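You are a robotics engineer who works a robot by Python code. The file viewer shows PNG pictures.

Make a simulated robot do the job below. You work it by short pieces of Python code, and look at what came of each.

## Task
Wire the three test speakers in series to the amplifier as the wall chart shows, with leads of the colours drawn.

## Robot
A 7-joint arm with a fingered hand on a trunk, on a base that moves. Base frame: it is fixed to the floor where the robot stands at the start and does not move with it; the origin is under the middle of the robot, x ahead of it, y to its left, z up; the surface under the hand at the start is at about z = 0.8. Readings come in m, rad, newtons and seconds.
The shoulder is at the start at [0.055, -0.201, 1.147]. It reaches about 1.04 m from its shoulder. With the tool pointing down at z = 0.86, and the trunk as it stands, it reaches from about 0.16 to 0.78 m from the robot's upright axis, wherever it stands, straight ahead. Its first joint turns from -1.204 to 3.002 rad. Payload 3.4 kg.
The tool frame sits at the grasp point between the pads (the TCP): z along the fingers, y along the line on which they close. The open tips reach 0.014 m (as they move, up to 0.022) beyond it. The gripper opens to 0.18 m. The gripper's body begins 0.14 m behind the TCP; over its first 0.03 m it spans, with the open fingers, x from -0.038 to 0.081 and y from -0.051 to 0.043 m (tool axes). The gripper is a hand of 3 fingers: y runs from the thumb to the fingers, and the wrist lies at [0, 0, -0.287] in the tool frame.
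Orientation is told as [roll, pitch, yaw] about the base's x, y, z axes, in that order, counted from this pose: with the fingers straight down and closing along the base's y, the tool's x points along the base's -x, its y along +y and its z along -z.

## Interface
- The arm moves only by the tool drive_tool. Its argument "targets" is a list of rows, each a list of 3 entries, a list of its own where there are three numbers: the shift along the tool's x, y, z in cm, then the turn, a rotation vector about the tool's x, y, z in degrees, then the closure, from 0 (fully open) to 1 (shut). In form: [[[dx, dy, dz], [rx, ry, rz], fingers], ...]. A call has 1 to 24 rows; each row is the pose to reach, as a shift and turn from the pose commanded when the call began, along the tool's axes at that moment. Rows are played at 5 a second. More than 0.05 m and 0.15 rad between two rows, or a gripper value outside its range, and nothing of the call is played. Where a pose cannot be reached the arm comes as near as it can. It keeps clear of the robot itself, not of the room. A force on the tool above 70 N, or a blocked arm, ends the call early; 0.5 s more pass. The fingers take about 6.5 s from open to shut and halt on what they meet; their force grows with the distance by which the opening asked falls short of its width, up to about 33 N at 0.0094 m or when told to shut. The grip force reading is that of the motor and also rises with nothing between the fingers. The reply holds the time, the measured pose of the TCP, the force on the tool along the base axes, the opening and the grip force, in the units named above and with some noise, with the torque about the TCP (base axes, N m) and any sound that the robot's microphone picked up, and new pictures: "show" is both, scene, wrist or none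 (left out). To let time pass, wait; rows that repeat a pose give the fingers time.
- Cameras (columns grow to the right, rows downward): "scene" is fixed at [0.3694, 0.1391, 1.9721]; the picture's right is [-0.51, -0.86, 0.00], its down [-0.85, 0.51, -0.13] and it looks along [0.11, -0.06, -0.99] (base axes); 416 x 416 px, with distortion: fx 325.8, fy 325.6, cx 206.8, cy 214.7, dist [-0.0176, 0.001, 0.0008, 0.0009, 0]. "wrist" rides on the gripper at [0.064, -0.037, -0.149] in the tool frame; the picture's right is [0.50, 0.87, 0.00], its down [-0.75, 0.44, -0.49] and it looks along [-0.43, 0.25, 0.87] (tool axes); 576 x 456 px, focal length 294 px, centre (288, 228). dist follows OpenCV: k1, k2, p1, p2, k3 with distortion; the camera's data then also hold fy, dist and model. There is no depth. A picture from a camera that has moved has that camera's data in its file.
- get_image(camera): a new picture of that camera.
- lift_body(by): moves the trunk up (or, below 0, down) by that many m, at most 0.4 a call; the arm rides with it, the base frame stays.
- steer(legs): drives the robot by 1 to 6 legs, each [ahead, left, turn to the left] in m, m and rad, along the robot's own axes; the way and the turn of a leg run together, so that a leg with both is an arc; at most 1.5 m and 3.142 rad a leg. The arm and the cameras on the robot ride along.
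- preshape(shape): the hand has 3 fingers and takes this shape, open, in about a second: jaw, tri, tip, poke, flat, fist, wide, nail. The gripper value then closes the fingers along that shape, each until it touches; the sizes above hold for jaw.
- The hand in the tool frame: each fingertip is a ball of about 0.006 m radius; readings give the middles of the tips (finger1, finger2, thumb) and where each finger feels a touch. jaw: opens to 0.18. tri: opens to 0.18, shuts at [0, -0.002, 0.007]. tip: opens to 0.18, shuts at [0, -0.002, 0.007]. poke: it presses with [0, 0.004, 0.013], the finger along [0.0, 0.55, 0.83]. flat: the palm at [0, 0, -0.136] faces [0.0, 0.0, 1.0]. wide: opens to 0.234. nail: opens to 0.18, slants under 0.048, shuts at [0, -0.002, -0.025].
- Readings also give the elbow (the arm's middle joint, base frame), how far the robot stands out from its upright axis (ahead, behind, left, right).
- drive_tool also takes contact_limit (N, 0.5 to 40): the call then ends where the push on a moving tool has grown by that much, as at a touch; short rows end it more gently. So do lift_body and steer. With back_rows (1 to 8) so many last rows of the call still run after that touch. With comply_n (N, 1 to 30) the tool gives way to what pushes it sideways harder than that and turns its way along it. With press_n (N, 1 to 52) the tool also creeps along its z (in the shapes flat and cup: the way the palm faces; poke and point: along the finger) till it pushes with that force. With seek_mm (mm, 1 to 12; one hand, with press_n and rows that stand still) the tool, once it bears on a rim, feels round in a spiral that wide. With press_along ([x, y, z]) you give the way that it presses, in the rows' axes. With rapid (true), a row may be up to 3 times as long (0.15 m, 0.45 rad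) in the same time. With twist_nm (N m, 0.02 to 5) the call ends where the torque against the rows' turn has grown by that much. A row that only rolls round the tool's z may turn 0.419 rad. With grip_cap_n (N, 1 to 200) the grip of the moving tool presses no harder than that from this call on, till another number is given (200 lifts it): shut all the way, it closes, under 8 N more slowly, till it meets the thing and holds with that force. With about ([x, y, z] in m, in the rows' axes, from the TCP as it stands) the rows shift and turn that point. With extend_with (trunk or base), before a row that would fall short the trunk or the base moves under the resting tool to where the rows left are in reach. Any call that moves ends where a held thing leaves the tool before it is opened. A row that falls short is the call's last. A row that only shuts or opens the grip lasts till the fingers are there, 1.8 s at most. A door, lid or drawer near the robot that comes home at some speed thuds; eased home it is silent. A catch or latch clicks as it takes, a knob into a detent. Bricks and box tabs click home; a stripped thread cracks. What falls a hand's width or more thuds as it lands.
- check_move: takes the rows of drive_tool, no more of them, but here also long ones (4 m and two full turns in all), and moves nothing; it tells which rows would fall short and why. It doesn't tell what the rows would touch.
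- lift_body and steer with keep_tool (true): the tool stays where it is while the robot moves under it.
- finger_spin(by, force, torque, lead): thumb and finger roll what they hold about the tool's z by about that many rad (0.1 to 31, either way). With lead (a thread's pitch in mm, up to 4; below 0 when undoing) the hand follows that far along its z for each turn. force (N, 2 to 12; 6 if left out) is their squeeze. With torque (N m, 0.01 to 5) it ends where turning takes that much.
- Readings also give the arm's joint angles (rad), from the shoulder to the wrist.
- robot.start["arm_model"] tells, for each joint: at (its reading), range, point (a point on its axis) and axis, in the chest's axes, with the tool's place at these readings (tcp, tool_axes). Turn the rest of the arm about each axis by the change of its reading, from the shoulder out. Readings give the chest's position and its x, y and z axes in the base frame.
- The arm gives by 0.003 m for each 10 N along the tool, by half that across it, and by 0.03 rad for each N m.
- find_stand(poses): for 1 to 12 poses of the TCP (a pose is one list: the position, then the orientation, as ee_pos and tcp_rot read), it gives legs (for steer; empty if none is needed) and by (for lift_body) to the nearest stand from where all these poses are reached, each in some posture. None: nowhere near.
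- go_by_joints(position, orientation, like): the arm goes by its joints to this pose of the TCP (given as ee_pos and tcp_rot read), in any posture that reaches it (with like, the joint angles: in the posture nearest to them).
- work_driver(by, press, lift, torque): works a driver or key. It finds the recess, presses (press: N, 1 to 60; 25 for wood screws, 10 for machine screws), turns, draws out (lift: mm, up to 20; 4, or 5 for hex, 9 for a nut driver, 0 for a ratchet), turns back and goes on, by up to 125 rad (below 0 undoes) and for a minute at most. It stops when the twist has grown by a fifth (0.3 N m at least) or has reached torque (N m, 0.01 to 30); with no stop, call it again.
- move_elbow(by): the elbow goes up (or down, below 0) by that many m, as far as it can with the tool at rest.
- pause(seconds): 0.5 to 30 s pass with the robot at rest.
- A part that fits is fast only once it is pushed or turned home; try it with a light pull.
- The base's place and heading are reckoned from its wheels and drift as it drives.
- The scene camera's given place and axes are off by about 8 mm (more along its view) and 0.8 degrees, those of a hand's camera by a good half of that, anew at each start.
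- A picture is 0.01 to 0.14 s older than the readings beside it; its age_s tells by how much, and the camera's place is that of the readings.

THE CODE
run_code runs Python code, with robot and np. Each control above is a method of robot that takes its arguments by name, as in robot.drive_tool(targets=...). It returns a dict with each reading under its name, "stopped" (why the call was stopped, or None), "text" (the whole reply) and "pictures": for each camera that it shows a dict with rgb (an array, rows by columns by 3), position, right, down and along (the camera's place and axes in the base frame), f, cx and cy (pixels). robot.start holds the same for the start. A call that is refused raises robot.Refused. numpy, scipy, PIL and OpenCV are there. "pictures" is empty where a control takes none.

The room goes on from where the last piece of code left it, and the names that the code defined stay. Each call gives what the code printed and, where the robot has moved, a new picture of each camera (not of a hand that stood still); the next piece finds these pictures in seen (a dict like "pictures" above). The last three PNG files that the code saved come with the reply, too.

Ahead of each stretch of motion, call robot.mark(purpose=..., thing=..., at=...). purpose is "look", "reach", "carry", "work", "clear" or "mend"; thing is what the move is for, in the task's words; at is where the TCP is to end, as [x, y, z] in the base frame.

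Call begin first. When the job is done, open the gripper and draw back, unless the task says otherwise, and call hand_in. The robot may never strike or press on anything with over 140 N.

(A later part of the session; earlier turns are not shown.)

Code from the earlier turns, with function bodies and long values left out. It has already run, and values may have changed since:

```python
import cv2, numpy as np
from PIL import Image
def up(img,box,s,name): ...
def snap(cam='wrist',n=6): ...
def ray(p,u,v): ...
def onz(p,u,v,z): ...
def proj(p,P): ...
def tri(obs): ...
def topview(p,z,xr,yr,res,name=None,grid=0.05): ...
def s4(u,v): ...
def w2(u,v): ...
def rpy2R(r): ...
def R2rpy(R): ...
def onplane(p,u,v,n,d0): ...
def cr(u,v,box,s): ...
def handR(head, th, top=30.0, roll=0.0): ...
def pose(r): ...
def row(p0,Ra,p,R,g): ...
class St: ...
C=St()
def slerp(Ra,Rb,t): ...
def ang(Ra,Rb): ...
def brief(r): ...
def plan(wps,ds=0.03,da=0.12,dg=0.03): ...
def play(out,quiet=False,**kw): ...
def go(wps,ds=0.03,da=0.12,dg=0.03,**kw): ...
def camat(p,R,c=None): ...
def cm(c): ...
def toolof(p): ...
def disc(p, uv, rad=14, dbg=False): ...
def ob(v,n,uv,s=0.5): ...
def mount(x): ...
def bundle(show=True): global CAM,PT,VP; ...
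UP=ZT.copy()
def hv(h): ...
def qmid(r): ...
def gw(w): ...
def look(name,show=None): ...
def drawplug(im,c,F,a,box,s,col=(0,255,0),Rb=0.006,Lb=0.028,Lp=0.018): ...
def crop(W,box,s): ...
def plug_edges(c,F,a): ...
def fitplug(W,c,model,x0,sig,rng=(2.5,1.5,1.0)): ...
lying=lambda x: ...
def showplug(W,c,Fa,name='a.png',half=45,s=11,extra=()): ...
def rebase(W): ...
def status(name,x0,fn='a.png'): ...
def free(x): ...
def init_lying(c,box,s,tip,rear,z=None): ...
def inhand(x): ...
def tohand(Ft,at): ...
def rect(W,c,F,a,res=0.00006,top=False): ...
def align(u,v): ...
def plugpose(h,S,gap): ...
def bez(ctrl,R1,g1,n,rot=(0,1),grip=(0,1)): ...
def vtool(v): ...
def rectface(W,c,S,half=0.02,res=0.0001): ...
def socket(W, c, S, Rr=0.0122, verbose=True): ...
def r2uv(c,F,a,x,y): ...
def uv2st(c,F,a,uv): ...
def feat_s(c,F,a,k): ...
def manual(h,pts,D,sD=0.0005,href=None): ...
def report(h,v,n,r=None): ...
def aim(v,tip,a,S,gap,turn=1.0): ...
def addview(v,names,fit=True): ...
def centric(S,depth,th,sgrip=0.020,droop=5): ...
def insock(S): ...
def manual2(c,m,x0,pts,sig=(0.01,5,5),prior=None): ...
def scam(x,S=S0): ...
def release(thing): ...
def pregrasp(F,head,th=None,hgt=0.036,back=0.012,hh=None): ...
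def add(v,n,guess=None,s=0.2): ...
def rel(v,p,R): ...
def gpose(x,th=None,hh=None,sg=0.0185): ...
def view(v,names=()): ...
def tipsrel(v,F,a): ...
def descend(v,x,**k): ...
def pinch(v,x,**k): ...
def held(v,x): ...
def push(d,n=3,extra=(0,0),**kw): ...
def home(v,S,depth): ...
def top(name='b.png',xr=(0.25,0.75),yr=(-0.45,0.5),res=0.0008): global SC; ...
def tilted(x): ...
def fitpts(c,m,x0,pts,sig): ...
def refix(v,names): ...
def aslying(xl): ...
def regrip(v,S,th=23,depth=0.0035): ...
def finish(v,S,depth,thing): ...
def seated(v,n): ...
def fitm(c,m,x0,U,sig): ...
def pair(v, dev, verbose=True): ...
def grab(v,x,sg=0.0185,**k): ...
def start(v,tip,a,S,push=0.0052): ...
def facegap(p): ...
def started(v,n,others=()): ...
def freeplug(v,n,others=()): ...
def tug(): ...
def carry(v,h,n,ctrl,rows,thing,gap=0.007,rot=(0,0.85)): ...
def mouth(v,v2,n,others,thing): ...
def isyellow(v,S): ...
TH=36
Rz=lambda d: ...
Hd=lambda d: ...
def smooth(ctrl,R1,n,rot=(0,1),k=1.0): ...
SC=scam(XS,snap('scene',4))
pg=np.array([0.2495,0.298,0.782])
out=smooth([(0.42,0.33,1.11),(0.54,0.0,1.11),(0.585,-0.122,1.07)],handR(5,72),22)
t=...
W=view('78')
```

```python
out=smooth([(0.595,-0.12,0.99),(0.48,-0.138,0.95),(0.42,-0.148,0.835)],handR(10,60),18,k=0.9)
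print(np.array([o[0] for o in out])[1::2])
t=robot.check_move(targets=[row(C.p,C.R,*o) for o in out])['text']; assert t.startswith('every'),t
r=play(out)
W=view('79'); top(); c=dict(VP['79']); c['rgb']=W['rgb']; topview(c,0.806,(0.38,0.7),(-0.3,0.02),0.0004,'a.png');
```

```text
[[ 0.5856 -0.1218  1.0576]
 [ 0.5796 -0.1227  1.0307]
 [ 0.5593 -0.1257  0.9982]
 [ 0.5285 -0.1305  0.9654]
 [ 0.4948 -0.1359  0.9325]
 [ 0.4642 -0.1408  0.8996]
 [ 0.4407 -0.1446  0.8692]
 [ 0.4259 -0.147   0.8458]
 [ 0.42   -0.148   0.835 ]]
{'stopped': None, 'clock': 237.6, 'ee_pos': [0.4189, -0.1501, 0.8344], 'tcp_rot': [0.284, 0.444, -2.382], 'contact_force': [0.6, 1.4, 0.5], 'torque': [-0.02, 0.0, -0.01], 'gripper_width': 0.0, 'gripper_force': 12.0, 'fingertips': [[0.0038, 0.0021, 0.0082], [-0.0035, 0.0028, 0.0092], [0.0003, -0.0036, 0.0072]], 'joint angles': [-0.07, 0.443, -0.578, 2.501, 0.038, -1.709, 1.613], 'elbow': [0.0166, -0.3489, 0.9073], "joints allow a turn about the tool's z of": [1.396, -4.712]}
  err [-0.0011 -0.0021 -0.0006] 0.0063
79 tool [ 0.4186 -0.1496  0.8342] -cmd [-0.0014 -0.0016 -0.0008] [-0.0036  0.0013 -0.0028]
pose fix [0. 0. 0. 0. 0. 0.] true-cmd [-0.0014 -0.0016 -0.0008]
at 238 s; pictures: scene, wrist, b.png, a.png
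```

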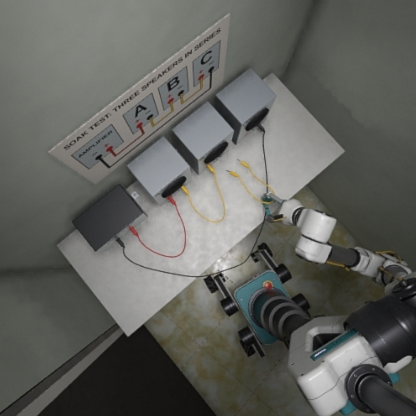

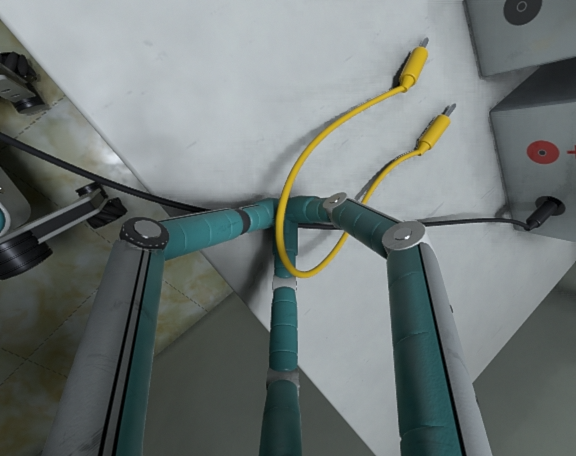

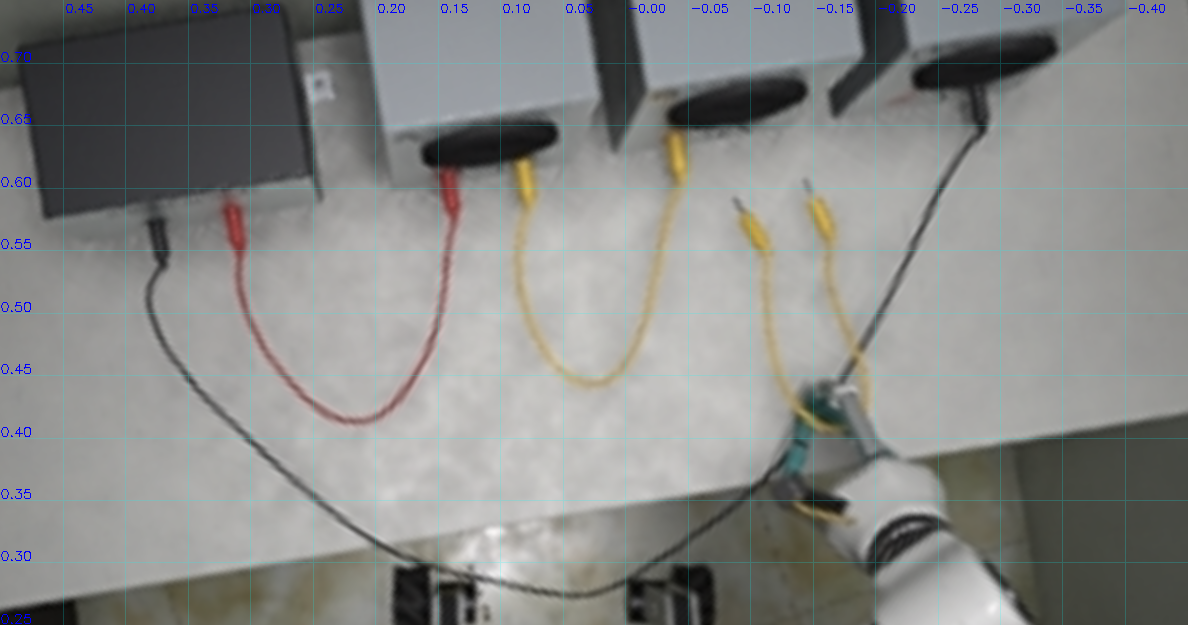

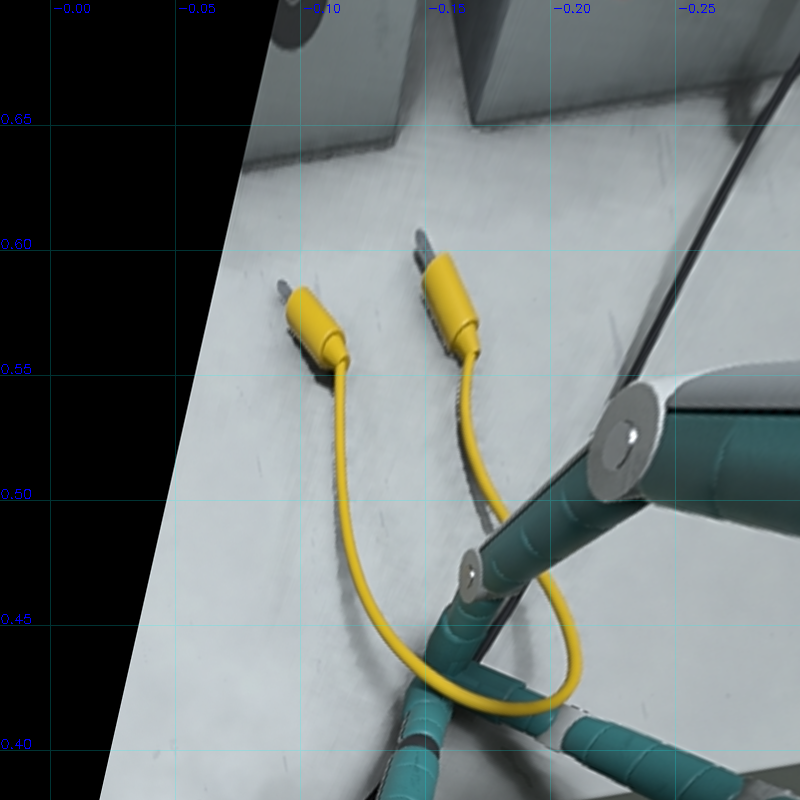

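```python
W=view('80',['C+','B-'])
top()
print(C.p,C.g)
print({k:v for k,v in C.last.items() if k not in('pictures','text')})
import inspect
```

```text
80 tool [ 0.4188 -0.1497  0.8343] -cmd [-0.0012 -0.0017 -0.0007] [-0.0036  0.0009 -0.0027]
socket R 0.0121 n 90 med 0.07 mm
C+ [-0.  -0.3 -1.2]
socket R 0.0121 n 56 med 0.05 mm
B- [-0.  -0.9 -0.6]
pose fix [-0.001   0.0006  0.0009 -0.0024 -0.0018  0.001 ] true-cmd [-0.0022 -0.0011  0.0002]
[ 0.42  -0.148  0.835] 1.0
{'stopped': None, 'clock': 237.6, 'ee_pos': [0.4189, -0.1501, 0.8344], 'tcp_rot': [0.284, 0.444, -2.382], 'contact_force': [0.6, 1.4, 0.5], 'torque': [-0.02, 0.0, -0.01], 'gripper_width': 0.0, 'gripper_force': 12.0, 'shape': 'jaw', 'fingertips': [[0.0038, 0.0021, 0.0082], [-0.0035, 0.0028, 0.0092], [0.0003, -0.0036, 0.0072]], 'joint angles': [-0.07, 0.443, -0.578, 2.501, 0.038, -1.709, 1.613], 'elbow': [0.0166, -0.3489, 0.9073], "joints allow a turn about the tool's z of": [1.396, -4.712], 'trunk travel left (down, up)': [-0.366, 0.176], 'robot x, y, heading': [-0.0016, -0.0013, -0.001], 'stands out': [0.446, 0.255, 0.236, 0.434], 'chest position': [0.0093, -0.0039, 1.2608], 'chest axes': [[0.9996, 0.0001, -0.029], [0.0, 1.0, 0.0036], [0.029, -0.0036, 0.9996]]}
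at 238 s; pictures: b.png
```

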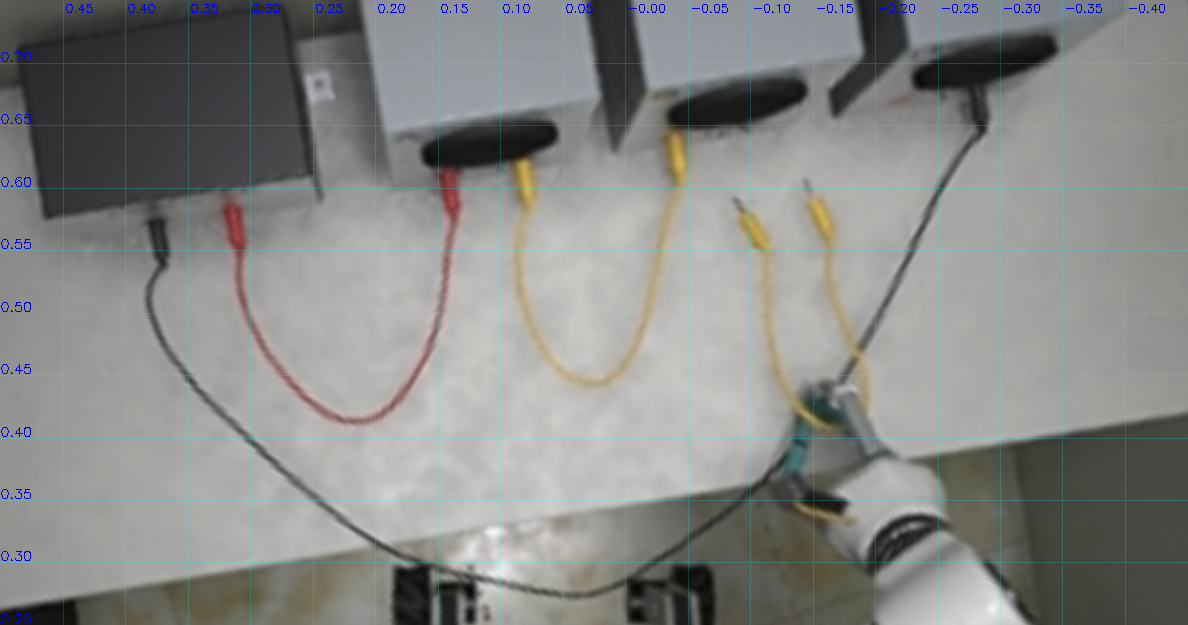

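```python
Image.fromarray(W['rgb']).resize((1152,912),Image.LANCZOS).save('a.png')
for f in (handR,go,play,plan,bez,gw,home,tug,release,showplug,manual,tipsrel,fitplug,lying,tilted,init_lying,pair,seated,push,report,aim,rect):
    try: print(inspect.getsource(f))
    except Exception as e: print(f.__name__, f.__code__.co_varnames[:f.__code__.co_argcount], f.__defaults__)
print(C.R)
```

```text
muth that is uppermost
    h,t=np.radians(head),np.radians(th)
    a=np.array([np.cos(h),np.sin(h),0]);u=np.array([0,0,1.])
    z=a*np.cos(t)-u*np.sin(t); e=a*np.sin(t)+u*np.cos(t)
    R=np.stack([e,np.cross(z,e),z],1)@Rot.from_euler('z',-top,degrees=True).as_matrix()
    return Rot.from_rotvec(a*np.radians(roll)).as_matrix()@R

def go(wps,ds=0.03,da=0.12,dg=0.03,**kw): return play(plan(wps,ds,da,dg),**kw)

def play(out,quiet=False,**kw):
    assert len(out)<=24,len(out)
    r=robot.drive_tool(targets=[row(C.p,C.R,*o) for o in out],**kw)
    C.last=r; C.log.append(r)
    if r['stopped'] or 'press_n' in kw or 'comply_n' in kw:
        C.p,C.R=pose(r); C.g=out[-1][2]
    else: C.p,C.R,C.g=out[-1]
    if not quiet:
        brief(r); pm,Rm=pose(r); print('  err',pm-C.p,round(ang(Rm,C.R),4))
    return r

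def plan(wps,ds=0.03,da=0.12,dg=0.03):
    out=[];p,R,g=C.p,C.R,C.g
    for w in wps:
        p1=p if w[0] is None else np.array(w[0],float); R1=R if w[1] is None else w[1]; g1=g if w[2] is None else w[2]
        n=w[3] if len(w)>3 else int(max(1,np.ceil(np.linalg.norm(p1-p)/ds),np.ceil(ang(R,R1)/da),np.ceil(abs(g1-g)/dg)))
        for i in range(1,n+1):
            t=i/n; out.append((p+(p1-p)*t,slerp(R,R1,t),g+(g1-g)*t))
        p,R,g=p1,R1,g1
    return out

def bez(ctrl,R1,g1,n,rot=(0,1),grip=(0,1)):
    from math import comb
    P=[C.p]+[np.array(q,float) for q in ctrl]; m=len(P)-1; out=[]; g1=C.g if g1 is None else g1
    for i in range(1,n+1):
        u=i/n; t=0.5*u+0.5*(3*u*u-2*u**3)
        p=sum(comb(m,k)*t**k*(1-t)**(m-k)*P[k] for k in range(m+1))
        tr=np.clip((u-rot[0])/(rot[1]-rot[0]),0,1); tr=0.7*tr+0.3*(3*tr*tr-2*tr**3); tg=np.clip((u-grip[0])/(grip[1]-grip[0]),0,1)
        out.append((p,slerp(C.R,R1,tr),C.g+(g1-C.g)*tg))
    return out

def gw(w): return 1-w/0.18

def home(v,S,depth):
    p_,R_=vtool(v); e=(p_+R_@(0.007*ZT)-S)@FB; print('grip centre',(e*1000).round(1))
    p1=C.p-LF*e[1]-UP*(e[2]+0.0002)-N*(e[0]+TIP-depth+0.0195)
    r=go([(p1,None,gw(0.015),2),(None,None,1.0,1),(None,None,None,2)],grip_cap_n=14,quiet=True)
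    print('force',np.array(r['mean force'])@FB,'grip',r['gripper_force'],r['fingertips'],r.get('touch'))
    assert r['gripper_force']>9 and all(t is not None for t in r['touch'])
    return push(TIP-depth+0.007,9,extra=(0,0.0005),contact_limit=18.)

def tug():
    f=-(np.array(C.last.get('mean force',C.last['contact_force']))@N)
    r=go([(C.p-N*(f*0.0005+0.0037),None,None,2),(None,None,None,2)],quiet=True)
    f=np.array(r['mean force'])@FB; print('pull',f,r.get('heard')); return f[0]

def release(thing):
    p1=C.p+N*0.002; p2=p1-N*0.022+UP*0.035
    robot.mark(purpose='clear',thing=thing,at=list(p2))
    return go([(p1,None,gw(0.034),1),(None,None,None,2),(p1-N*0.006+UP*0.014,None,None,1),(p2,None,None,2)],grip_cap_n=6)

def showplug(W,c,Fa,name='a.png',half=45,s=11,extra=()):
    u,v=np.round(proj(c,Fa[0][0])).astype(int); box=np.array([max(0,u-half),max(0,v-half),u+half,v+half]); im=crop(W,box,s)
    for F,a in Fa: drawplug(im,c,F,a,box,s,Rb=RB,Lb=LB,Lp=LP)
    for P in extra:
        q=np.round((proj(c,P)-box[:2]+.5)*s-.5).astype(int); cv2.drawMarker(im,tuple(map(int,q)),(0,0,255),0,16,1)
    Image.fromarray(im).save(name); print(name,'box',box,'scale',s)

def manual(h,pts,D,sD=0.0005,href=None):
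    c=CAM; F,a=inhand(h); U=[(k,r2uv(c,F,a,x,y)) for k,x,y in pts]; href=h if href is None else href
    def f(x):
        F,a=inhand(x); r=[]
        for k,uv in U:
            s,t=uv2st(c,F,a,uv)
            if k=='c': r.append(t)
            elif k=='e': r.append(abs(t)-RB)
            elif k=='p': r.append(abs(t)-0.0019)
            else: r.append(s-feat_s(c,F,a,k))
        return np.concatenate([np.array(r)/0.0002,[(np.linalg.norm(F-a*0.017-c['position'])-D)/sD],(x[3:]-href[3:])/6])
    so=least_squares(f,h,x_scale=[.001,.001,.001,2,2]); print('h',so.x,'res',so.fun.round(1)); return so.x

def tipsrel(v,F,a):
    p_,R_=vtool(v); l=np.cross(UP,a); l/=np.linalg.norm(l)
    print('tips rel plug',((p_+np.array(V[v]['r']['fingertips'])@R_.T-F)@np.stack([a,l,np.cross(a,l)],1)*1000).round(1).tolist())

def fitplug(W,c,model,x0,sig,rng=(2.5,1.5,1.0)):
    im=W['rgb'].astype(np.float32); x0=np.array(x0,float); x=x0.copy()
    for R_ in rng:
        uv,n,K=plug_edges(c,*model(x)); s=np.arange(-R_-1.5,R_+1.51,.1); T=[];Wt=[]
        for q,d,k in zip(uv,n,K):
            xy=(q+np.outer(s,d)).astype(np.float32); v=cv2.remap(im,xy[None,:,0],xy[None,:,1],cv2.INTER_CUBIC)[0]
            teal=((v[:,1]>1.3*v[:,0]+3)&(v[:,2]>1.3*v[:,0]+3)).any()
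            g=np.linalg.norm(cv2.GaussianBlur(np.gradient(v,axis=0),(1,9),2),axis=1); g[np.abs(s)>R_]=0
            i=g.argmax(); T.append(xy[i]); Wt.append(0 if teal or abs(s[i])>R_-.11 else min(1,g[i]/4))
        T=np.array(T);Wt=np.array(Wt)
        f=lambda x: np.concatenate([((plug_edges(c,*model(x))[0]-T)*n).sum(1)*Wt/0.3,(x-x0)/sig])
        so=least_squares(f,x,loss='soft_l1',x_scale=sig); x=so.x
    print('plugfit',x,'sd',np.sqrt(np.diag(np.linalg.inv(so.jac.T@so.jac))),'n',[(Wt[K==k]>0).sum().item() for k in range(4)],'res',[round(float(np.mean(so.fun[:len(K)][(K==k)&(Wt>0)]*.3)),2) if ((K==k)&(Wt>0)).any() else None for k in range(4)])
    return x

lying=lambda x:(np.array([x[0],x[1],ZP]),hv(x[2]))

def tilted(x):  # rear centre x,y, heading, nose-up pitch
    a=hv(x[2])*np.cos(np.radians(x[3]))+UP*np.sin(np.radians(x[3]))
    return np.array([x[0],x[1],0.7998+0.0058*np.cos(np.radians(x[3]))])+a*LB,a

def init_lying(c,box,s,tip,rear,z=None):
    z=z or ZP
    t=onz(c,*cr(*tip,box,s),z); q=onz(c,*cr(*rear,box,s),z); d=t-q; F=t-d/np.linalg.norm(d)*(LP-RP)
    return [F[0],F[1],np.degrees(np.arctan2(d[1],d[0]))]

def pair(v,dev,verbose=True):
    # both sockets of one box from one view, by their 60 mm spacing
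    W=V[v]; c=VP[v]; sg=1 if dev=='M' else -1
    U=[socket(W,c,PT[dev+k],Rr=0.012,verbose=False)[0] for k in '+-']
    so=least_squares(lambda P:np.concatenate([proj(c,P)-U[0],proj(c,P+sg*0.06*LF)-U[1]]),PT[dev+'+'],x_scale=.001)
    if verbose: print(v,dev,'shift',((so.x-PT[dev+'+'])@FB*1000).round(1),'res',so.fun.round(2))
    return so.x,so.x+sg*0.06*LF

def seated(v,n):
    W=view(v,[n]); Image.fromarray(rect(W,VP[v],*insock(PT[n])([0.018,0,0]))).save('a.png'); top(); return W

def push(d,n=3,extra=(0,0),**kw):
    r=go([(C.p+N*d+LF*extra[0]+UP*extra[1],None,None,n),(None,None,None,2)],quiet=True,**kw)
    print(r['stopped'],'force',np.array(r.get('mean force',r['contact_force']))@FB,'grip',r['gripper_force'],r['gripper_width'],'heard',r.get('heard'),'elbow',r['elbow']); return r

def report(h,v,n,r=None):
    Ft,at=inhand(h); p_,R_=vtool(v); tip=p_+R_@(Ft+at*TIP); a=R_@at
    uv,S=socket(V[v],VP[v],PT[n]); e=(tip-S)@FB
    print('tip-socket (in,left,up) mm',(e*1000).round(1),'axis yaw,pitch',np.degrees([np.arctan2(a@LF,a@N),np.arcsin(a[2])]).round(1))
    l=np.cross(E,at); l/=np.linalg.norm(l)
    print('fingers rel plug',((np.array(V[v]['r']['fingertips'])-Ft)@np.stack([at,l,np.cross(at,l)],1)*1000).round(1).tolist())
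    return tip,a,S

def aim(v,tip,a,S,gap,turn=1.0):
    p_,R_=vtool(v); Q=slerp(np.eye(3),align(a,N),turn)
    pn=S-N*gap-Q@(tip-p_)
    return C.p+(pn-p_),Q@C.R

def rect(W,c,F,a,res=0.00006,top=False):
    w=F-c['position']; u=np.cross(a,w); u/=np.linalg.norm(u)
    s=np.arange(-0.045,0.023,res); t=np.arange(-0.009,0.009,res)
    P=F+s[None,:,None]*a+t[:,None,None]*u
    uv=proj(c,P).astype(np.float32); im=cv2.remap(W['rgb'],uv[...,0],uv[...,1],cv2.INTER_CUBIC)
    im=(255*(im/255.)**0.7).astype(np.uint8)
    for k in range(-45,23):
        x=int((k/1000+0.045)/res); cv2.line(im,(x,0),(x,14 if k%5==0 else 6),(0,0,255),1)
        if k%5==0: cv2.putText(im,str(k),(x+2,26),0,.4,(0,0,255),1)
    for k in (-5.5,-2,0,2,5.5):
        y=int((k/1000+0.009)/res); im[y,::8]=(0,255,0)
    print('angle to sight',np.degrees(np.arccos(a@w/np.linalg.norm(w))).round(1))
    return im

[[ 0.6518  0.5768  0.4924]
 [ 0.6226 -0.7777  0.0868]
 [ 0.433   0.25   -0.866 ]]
at 238 s; pictures: a.png
```

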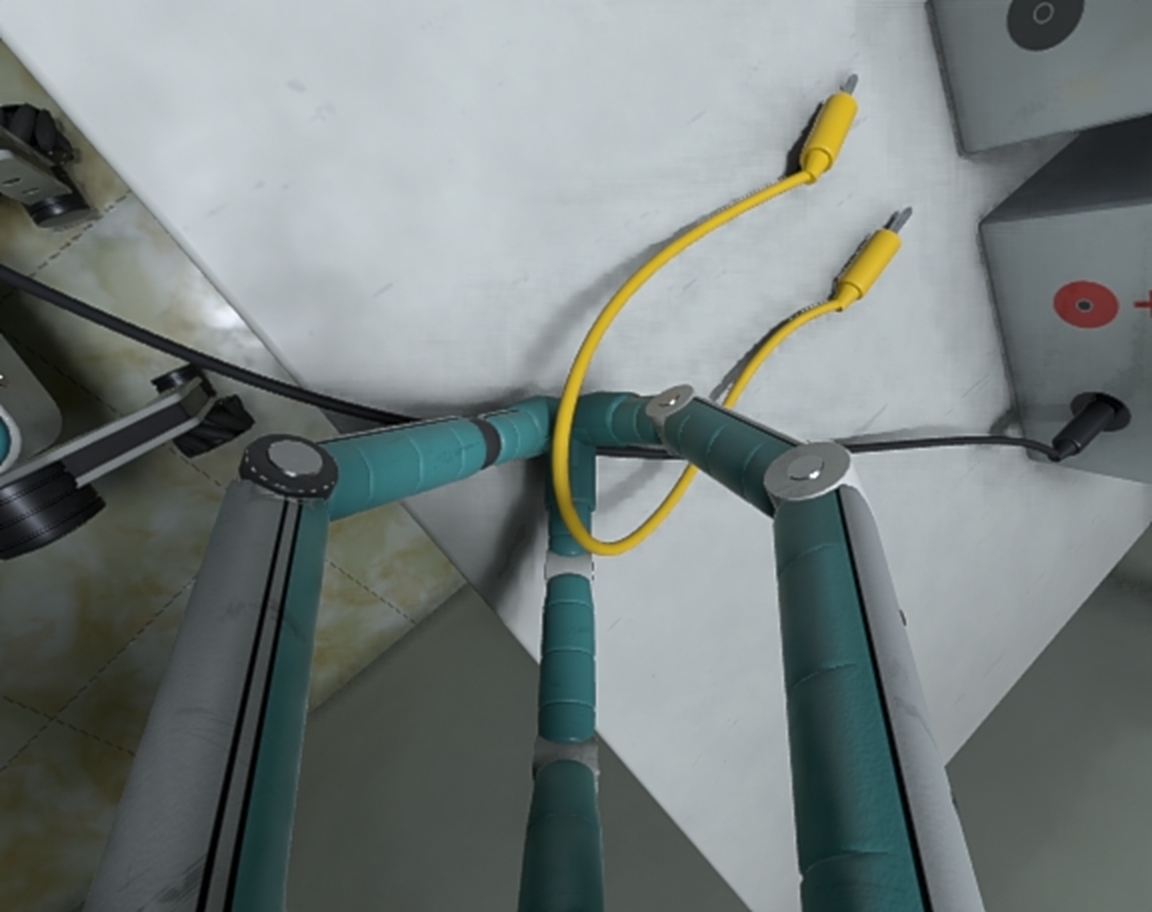

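```python
robot.mark(purpose='clear',thing='second yellow lead',at=list(C.p))
r=go([(None,None,gw(0.06),2),(None,None,None,2)],grip_cap_n=6)
W=view('81',['C+','B-']); top()
Image.fromarray(W['rgb']).resize((1152,912),Image.LANCZOS).save('a.png')
```

```text
{'stopped': None, 'clock': 240.1, 'ee_pos': [0.4192, -0.1502, 0.8346], 'tcp_rot': [0.285, 0.447, -2.38], 'contact_force': [0.4, 0.3, 1.0], 'mean force': [0.24, -0.06, 0.18], 'torque': [-0.01, -0.04, 0.04], 'gripper_width': 0.0597, 'gripper_force': 0.1, 'fingertips': [[0.0323, 0.0172, 0.0066], [-0.0311, 0.0182, 0.0079], [-0.0004, -0.0363, 0.0067]], 'joint angles': [-0.07, 0.443, -0.578, 2.503, 0.038, -1.709, 1.613], 'elbow': [0.0166, -0.3489, 0.9073], "joints allow a turn about the tool's z of": [1.396, -4.712]}
  err [-0.0008 -0.0022 -0.0004] 0.0045
81 tool [ 0.4189 -0.1495  0.8343] -cmd [-0.0011 -0.0015 -0.0007] [-0.0035  0.0008 -0.0026]
socket R 0.0121 n 90 med 0.08 mm
C+ [-0.  -0.1 -1.1]
socket R 0.0121 n 55 med 0.05 mm
B- [-0.  -0.8 -0.5]
pose fix [-0.001   0.0005  0.0009 -0.0025 -0.0017  0.0009] true-cmd [-0.0021 -0.0011  0.0002]
at 240 s; pictures: scene, wrist, b.png, a.png
```

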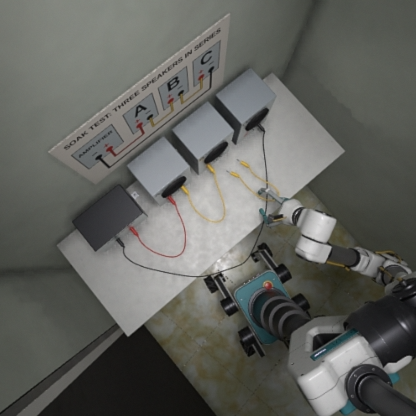

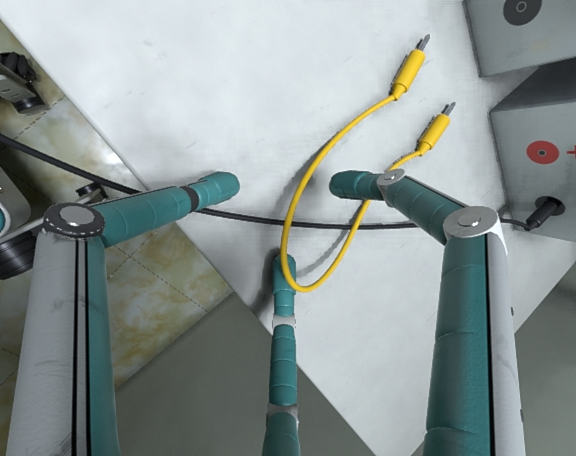

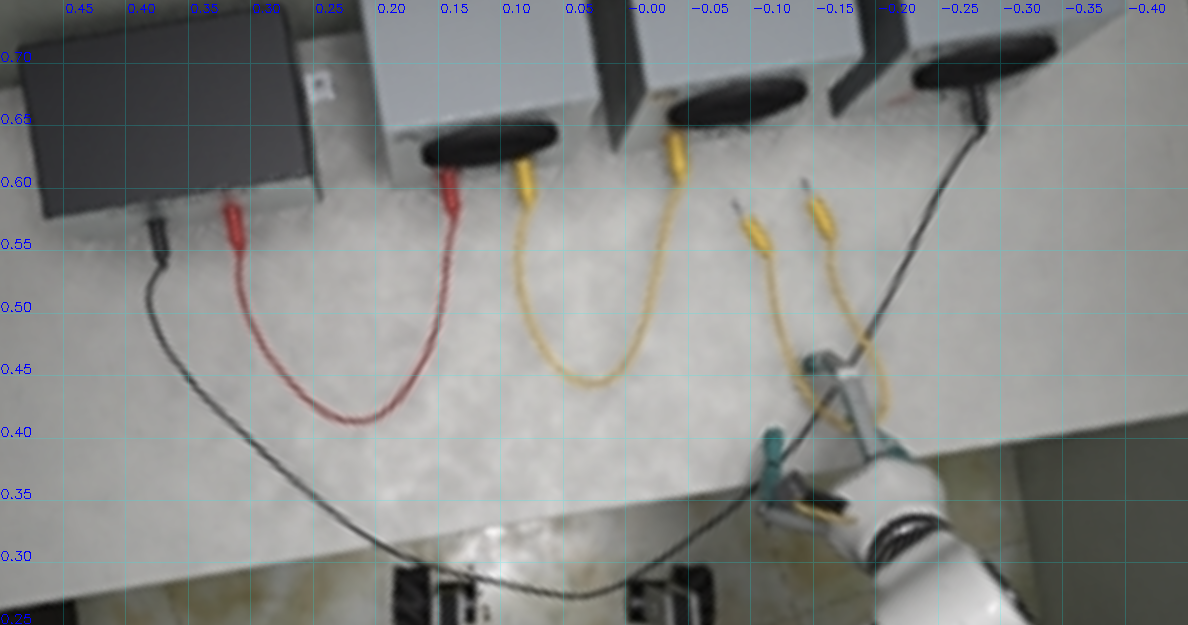

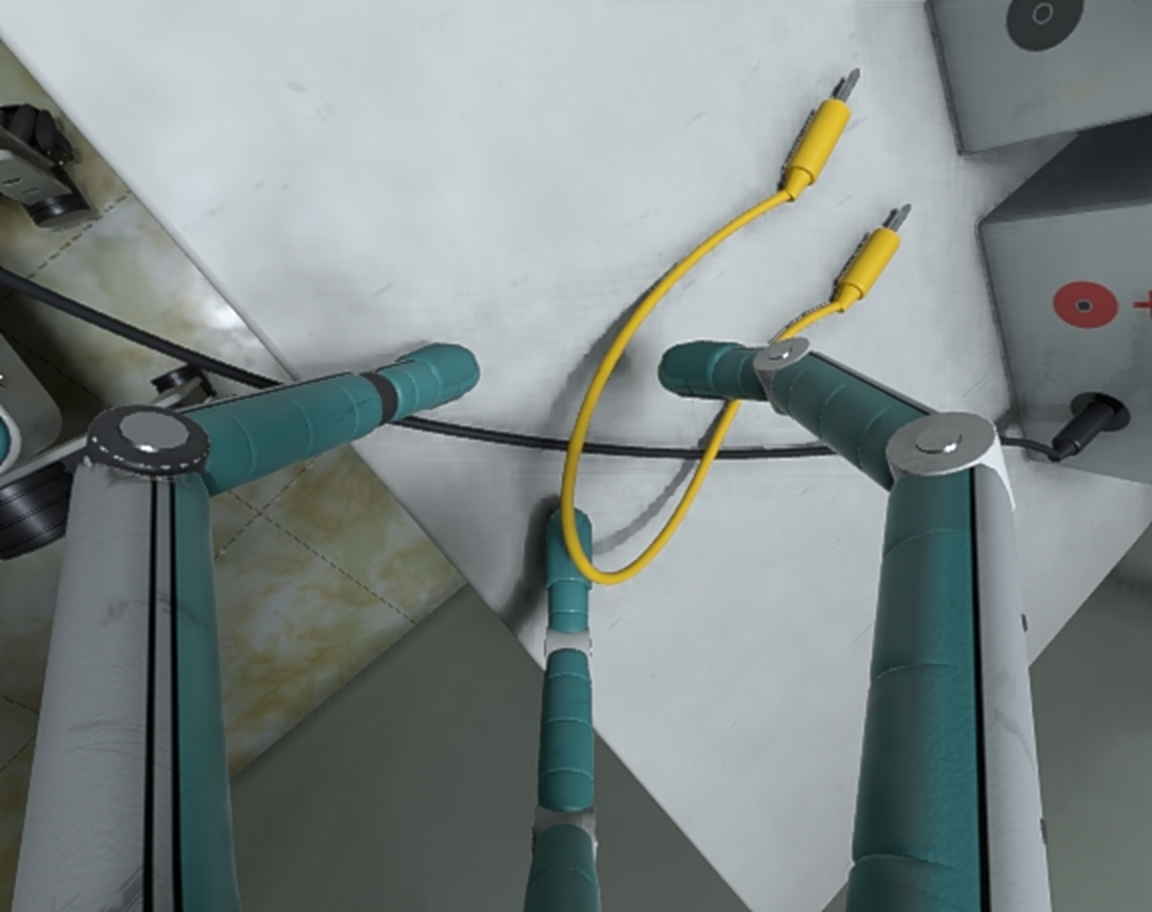

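```python
r=go([(C.p+UP*0.003,None,gw(0.125),2),(None,None,None,1)],grip_cap_n=6)
W=view('82',['C+','B-']); top()
Image.fromarray(W['rgb']).resize((1152,912),Image.LANCZOS).save('a.png')
```

```text
{'stopped': None, 'clock': 241.2, 'ee_pos': [0.4202, -0.1484, 0.8384], 'tcp_rot': [0.285, 0.447, -2.38], 'contact_force': [-0.5, 0.5, 1.4], 'torque': [-0.02, -0.03, -0.02], 'gripper_width': 0.1254, 'gripper_force': 0.0, 'fingertips': [[0.0589, 0.0341, 0.0075], [-0.0587, 0.0344, 0.0081], [-0.0002, -0.0687, 0.0075]], 'joint angles': [-0.065, 0.44, -0.579, 2.508, 0.038, -1.721, 1.613], 'elbow': [0.0225, -0.3489, 0.9022], "joints allow a turn about the tool's z of": [1.396, -4.538]}
  err [ 0.0002 -0.0004  0.0004] 0.0045
82 tool [ 0.4184 -0.1484  0.8387] -cmd [-0.0016 -0.0004  0.0007] [-0.0047  0.0007 -0.0023]
socket R 0.0121 n 90 med 0.09 mm
C+ [-0.   0.1 -0. ]
socket R 0.0121 n 63 med 0.07 mm
B- [-0.  -0.6  0.3]
pose fix [-0.0011  0.0004  0.0002 -0.0016 -0.0006  0.0005] true-cmd [-0.0027 -0.      0.001 ]
at 241 s; pictures: scene, wrist, b.png, a.png
```

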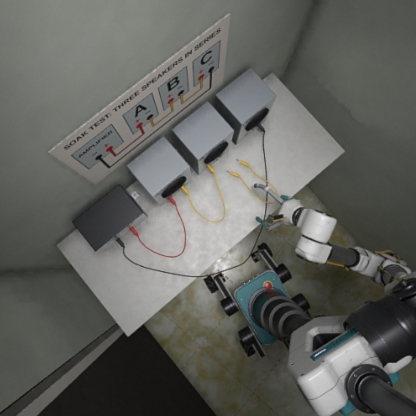

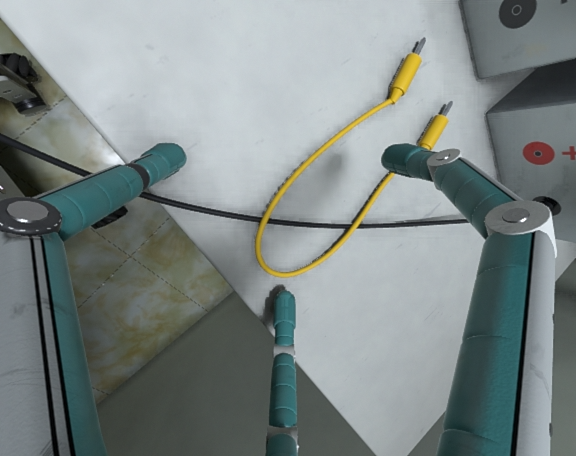

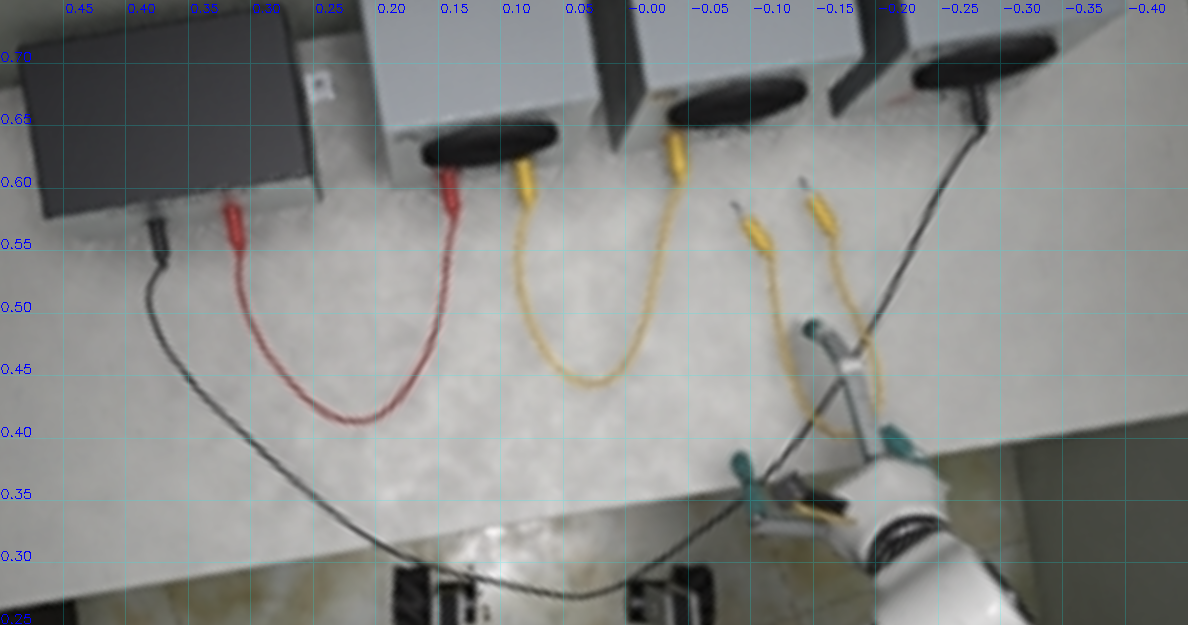

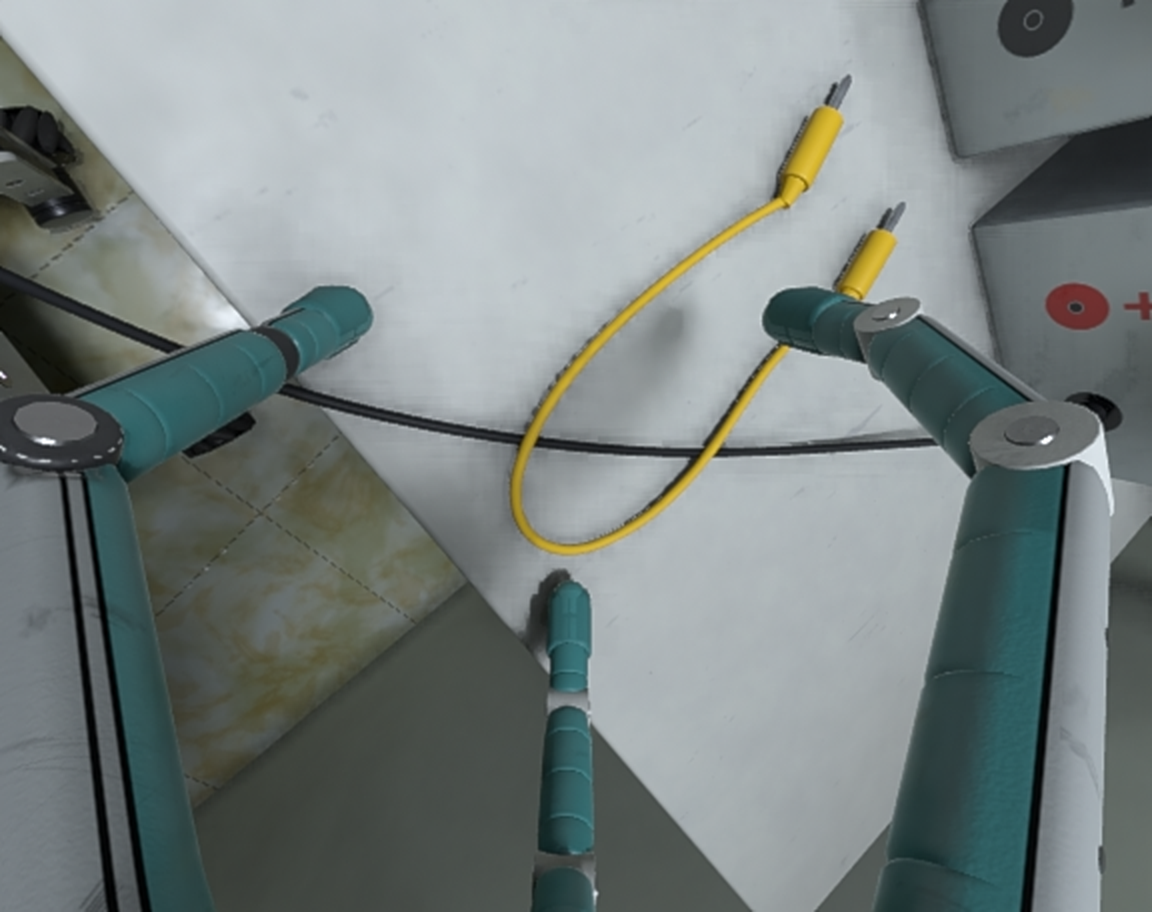

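```python
c=VP['82']
box=np.array([0,0,576,456])
xr0=init_lying(c,box,2,(902,205),(850,288)); xl0=init_lying(c,box,2,(848,78),(796,182))
print(xr0,xl0)
xr=fitplug(W,c,lying,xr0,np.array([.003,.003,3])); xl=fitplug(W,c,lying,xl0,np.array([.003,.003,3]))
Image.fromarray(np.vstack([rect(W,c,*lying(xr)),rect(W,c,*lying(xl))])).save('a.png')
p,R=rel('82',*gpose(xr))
ph=p+UP*0.02
out=bez([C.p+np.array([0.03,0,0.035]),ph+np.array([-0.04,-0.01,0.035]),ph],R,gw(0.03),14,grip=(0.1,1))
print(robot.check_move(targets=[row(C.p,C.R,*o) for o in out]+[row(C.p,C.R,p,R,1)])['text'])
print(p,TH)
```

```text
[np.float64(0.5949229751087449), np.float64(-0.1516066463325726), np.float64(29.630557987166775)] [np.float64(0.5767223950030761), np.float64(-0.09844880550562383), np.float64(36.866422910055896)]
plugfit [ 0.5937 -0.1526 31.8753] sd [0.0001 0.0001 0.3548] n [22, 12, 9, 3] res [-0.16, -0.13, 0.18, -0.34]
plugfit [ 0.5751 -0.0992 36.9453] sd [0.0001 0.0001 0.2818] n [17, 12, 6, 3] res [-0.05, -0.16, 0.05, -0.05]
angle to sight 58.1
angle to sight 55.1
every row is in reach
fingertips at the last pose, as now bent (base frame): [[0.618, -0.139, 0.866], [0.599, -0.221, 0.783], [0.535, -0.121, 0.784]]
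[ 0.5792 -0.1632  0.814 ] 36
at 241 s; pictures: scene, wrist, a.png
```

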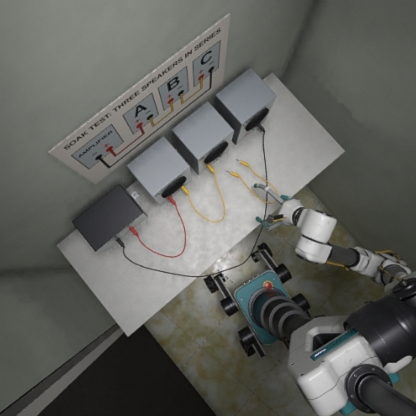

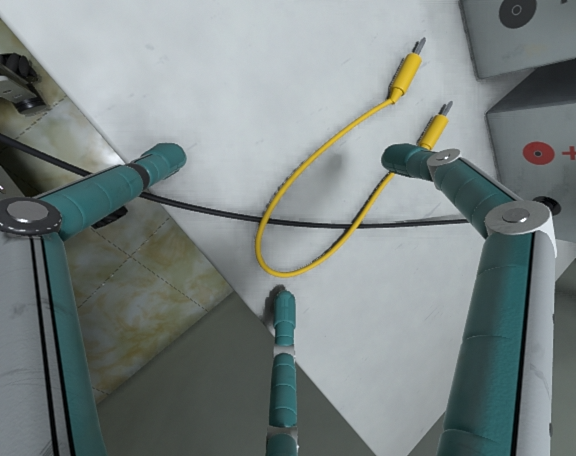

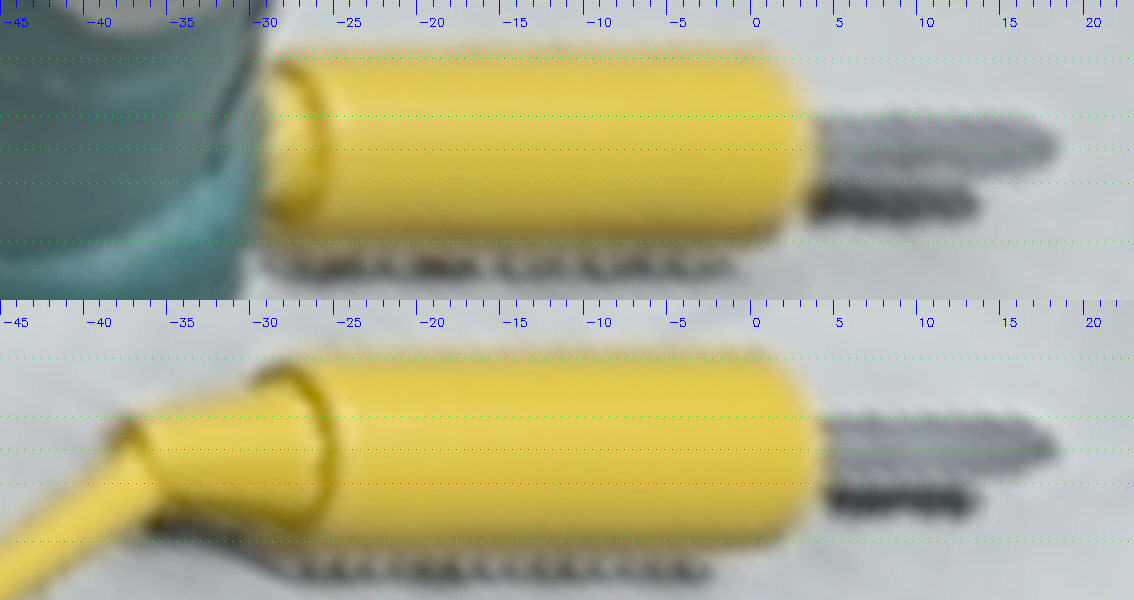

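```python
out=bez([C.p+np.array([0.02,0,0.04]),ph+np.array([-0.04,-0.01,0.035]),ph],R,gw(0.03),18,grip=(0.05,0.95))
t=robot.check_move(targets=[row(C.p,C.R,*o) for o in out])['text']; assert t.startswith('every'),t
robot.mark(purpose='reach',thing='second yellow lead, plug for speaker C +',at=list(p))
r=play(out)
W=view('83',['C+','B-','B+']); c=VP['83']
x=fitplug(W,c,lying,xr,np.array([.003,.003,3])); tipsrel('83',*lying(x))
Image.fromarray(rect(W,c,*lying(x))).save('a.png')
```

```text
{'stopped': None, 'clock': 245.3, 'ee_pos': [0.5793, -0.1637, 0.8353], 'tcp_rot': [0.599, 0.779, -1.811], 'contact_force': [0.4, 0.5, -0.5], 'torque': [-0.01, 0.02, -0.03], 'gripper_width': 0.0307, 'gripper_force': 0.1, 'fingertips': [[0.017, 0.0098, 0.0067], [-0.0163, 0.0096, 0.007], [-0.0001, -0.0214, 0.0062]], 'joint angles': [-0.037, 0.22, -0.072, 2.161, 0.552, -1.173, 0.714], 'elbow': [0.0364, -0.2848, 0.8816], "joints allow a turn about the tool's z of": [1.571, -6.283]}
  err [ 0.0001 -0.0005  0.0013] 0.004
83 tool [ 0.5769 -0.164   0.8343] -cmd [-0.0023 -0.0007  0.0003] [-0.0011  0.0015 -0.0041]
socket R 0.0122 n 90 med 0.08 mm
C+ [ 0.  -0.2 -2.3]
socket R 0.0122 n 90 med 0.04 mm
B- [ 0.   0.2 -1.7]
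socket R 0.0122 n 60 med 0.04 mm
B+ [ 0.   1.  -1.5]
pose fix [ 0.0012 -0.0001  0.0011 -0.0031 -0.001  -0.0001] true-cmd [-0.0011 -0.0008  0.0014]
plugfit [ 0.594  -0.1528 32.0501] sd [0.0001 0.0001 0.2311] n [14, 11, 9, 3] res [0.06, 0.23, 0.04, -0.27]
tips rel plug [[-2.4, -1.1, 41.7], [-19.2, -17.5, 18.1], [-20.6, 17.4, 17.5]]
angle to sight 55.1
at 245 s; pictures: scene, wrist, a.png
```

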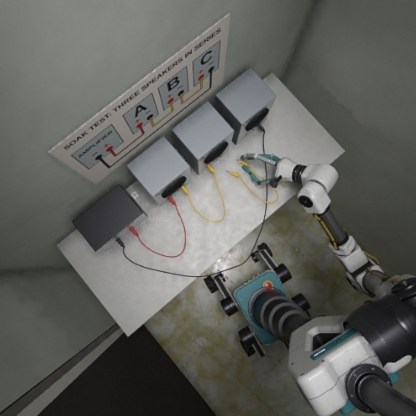

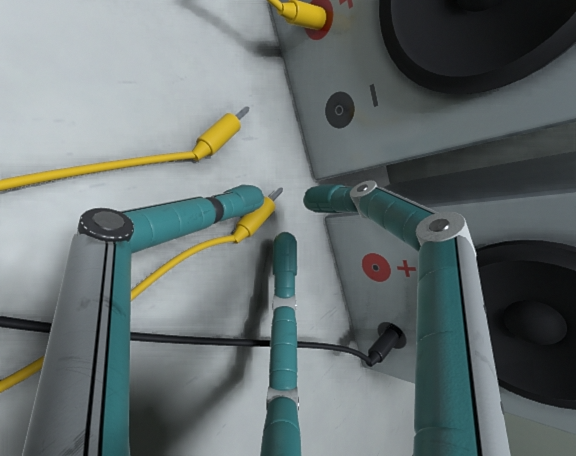

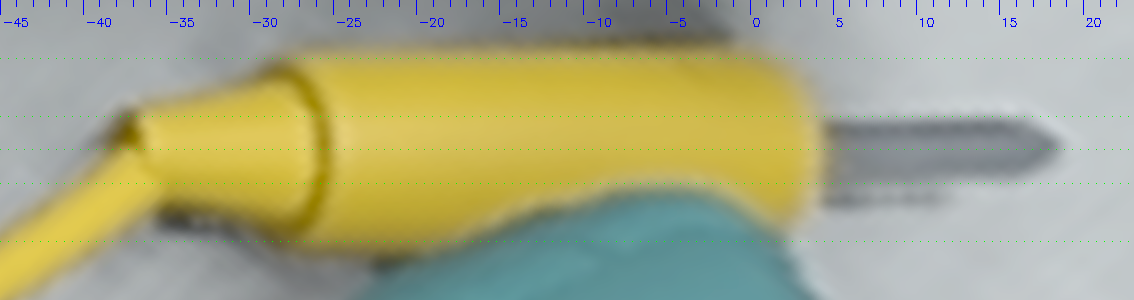

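```python
r=grab('83',x)
W=view('84',['C+','B-']); c=VP['84']
x2=fitplug(W,c,lying,x,np.array([.003,.003,3])); tipsrel('84',*lying(x2))
h,D=held('84',x2)
Image.fromarray(rect(W,c,*lying(x2))).save('a.png')
```

```text
{'stopped': None, 'clock': 248.1, 'ee_pos': [0.5772, -0.1648, 0.8157], 'tcp_rot': [0.608, 0.779, -1.797], 'contact_force': [-0.8, -0.7, 2.0], 'mean force': [-0.62, -0.15, 1.39], 'torque': [0.02, 0.01, 0.0], 'gripper_width': 0.0144, 'gripper_force': 5.9, 'fingertips': [[0.0033, 0.0024, 0.0038], [-0.007, 0.0053, 0.0063], [-0.0005, -0.0132, 0.0054]], 'touch': [[-0.0001, 0.0009, 0.0069], [-0.0061, 0.002, 0.0074], [-0.0018, -0.0088, 0.0067]], 'joint angles': [-0.058, 0.22, -0.072, 2.126, 0.564, -1.121, 0.674], 'elbow': [0.0301, -0.2845, 0.883], "joints allow a turn about the tool's z of": [1.571, -6.283]}
  err [-0.0008 -0.002   0.0021] 0.0046
84 tool [ 0.5772 -0.1651  0.8161] -cmd [-0.0008 -0.0023  0.0025] [-0.0003 -0.0058  0.0005]
socket R 0.0120 n 35 med 0.09 mm
C+ [-0.  -0.5 -0.6]
socket R 0.0121 n 90 med 0.04 mm
B- [ 0.  -0.9  0. ]
pose fix [-0.0007  0.0005  0.0005 -0.0024 -0.0008  0.0014] true-cmd [-0.0015 -0.0019  0.003 ]
plugfit [ 0.5937 -0.152  37.3754] sd [0.0001 0.0001 0.5082] n [4, 12, 8, 3] res [-0.05, 0.01, 0.12, -0.34]
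tips rel plug [[-16.0, -0.5, 12.1], [-19.0, -8.0, 4.6], [-20.1, 11.5, 2.1]]
h [ 0.0035 -0.0015  0.0238 35.6235 -4.9731] D 0.17996638977818136
angle to sight 53.6
at 248 s; pictures: scene, wrist, a.png
```

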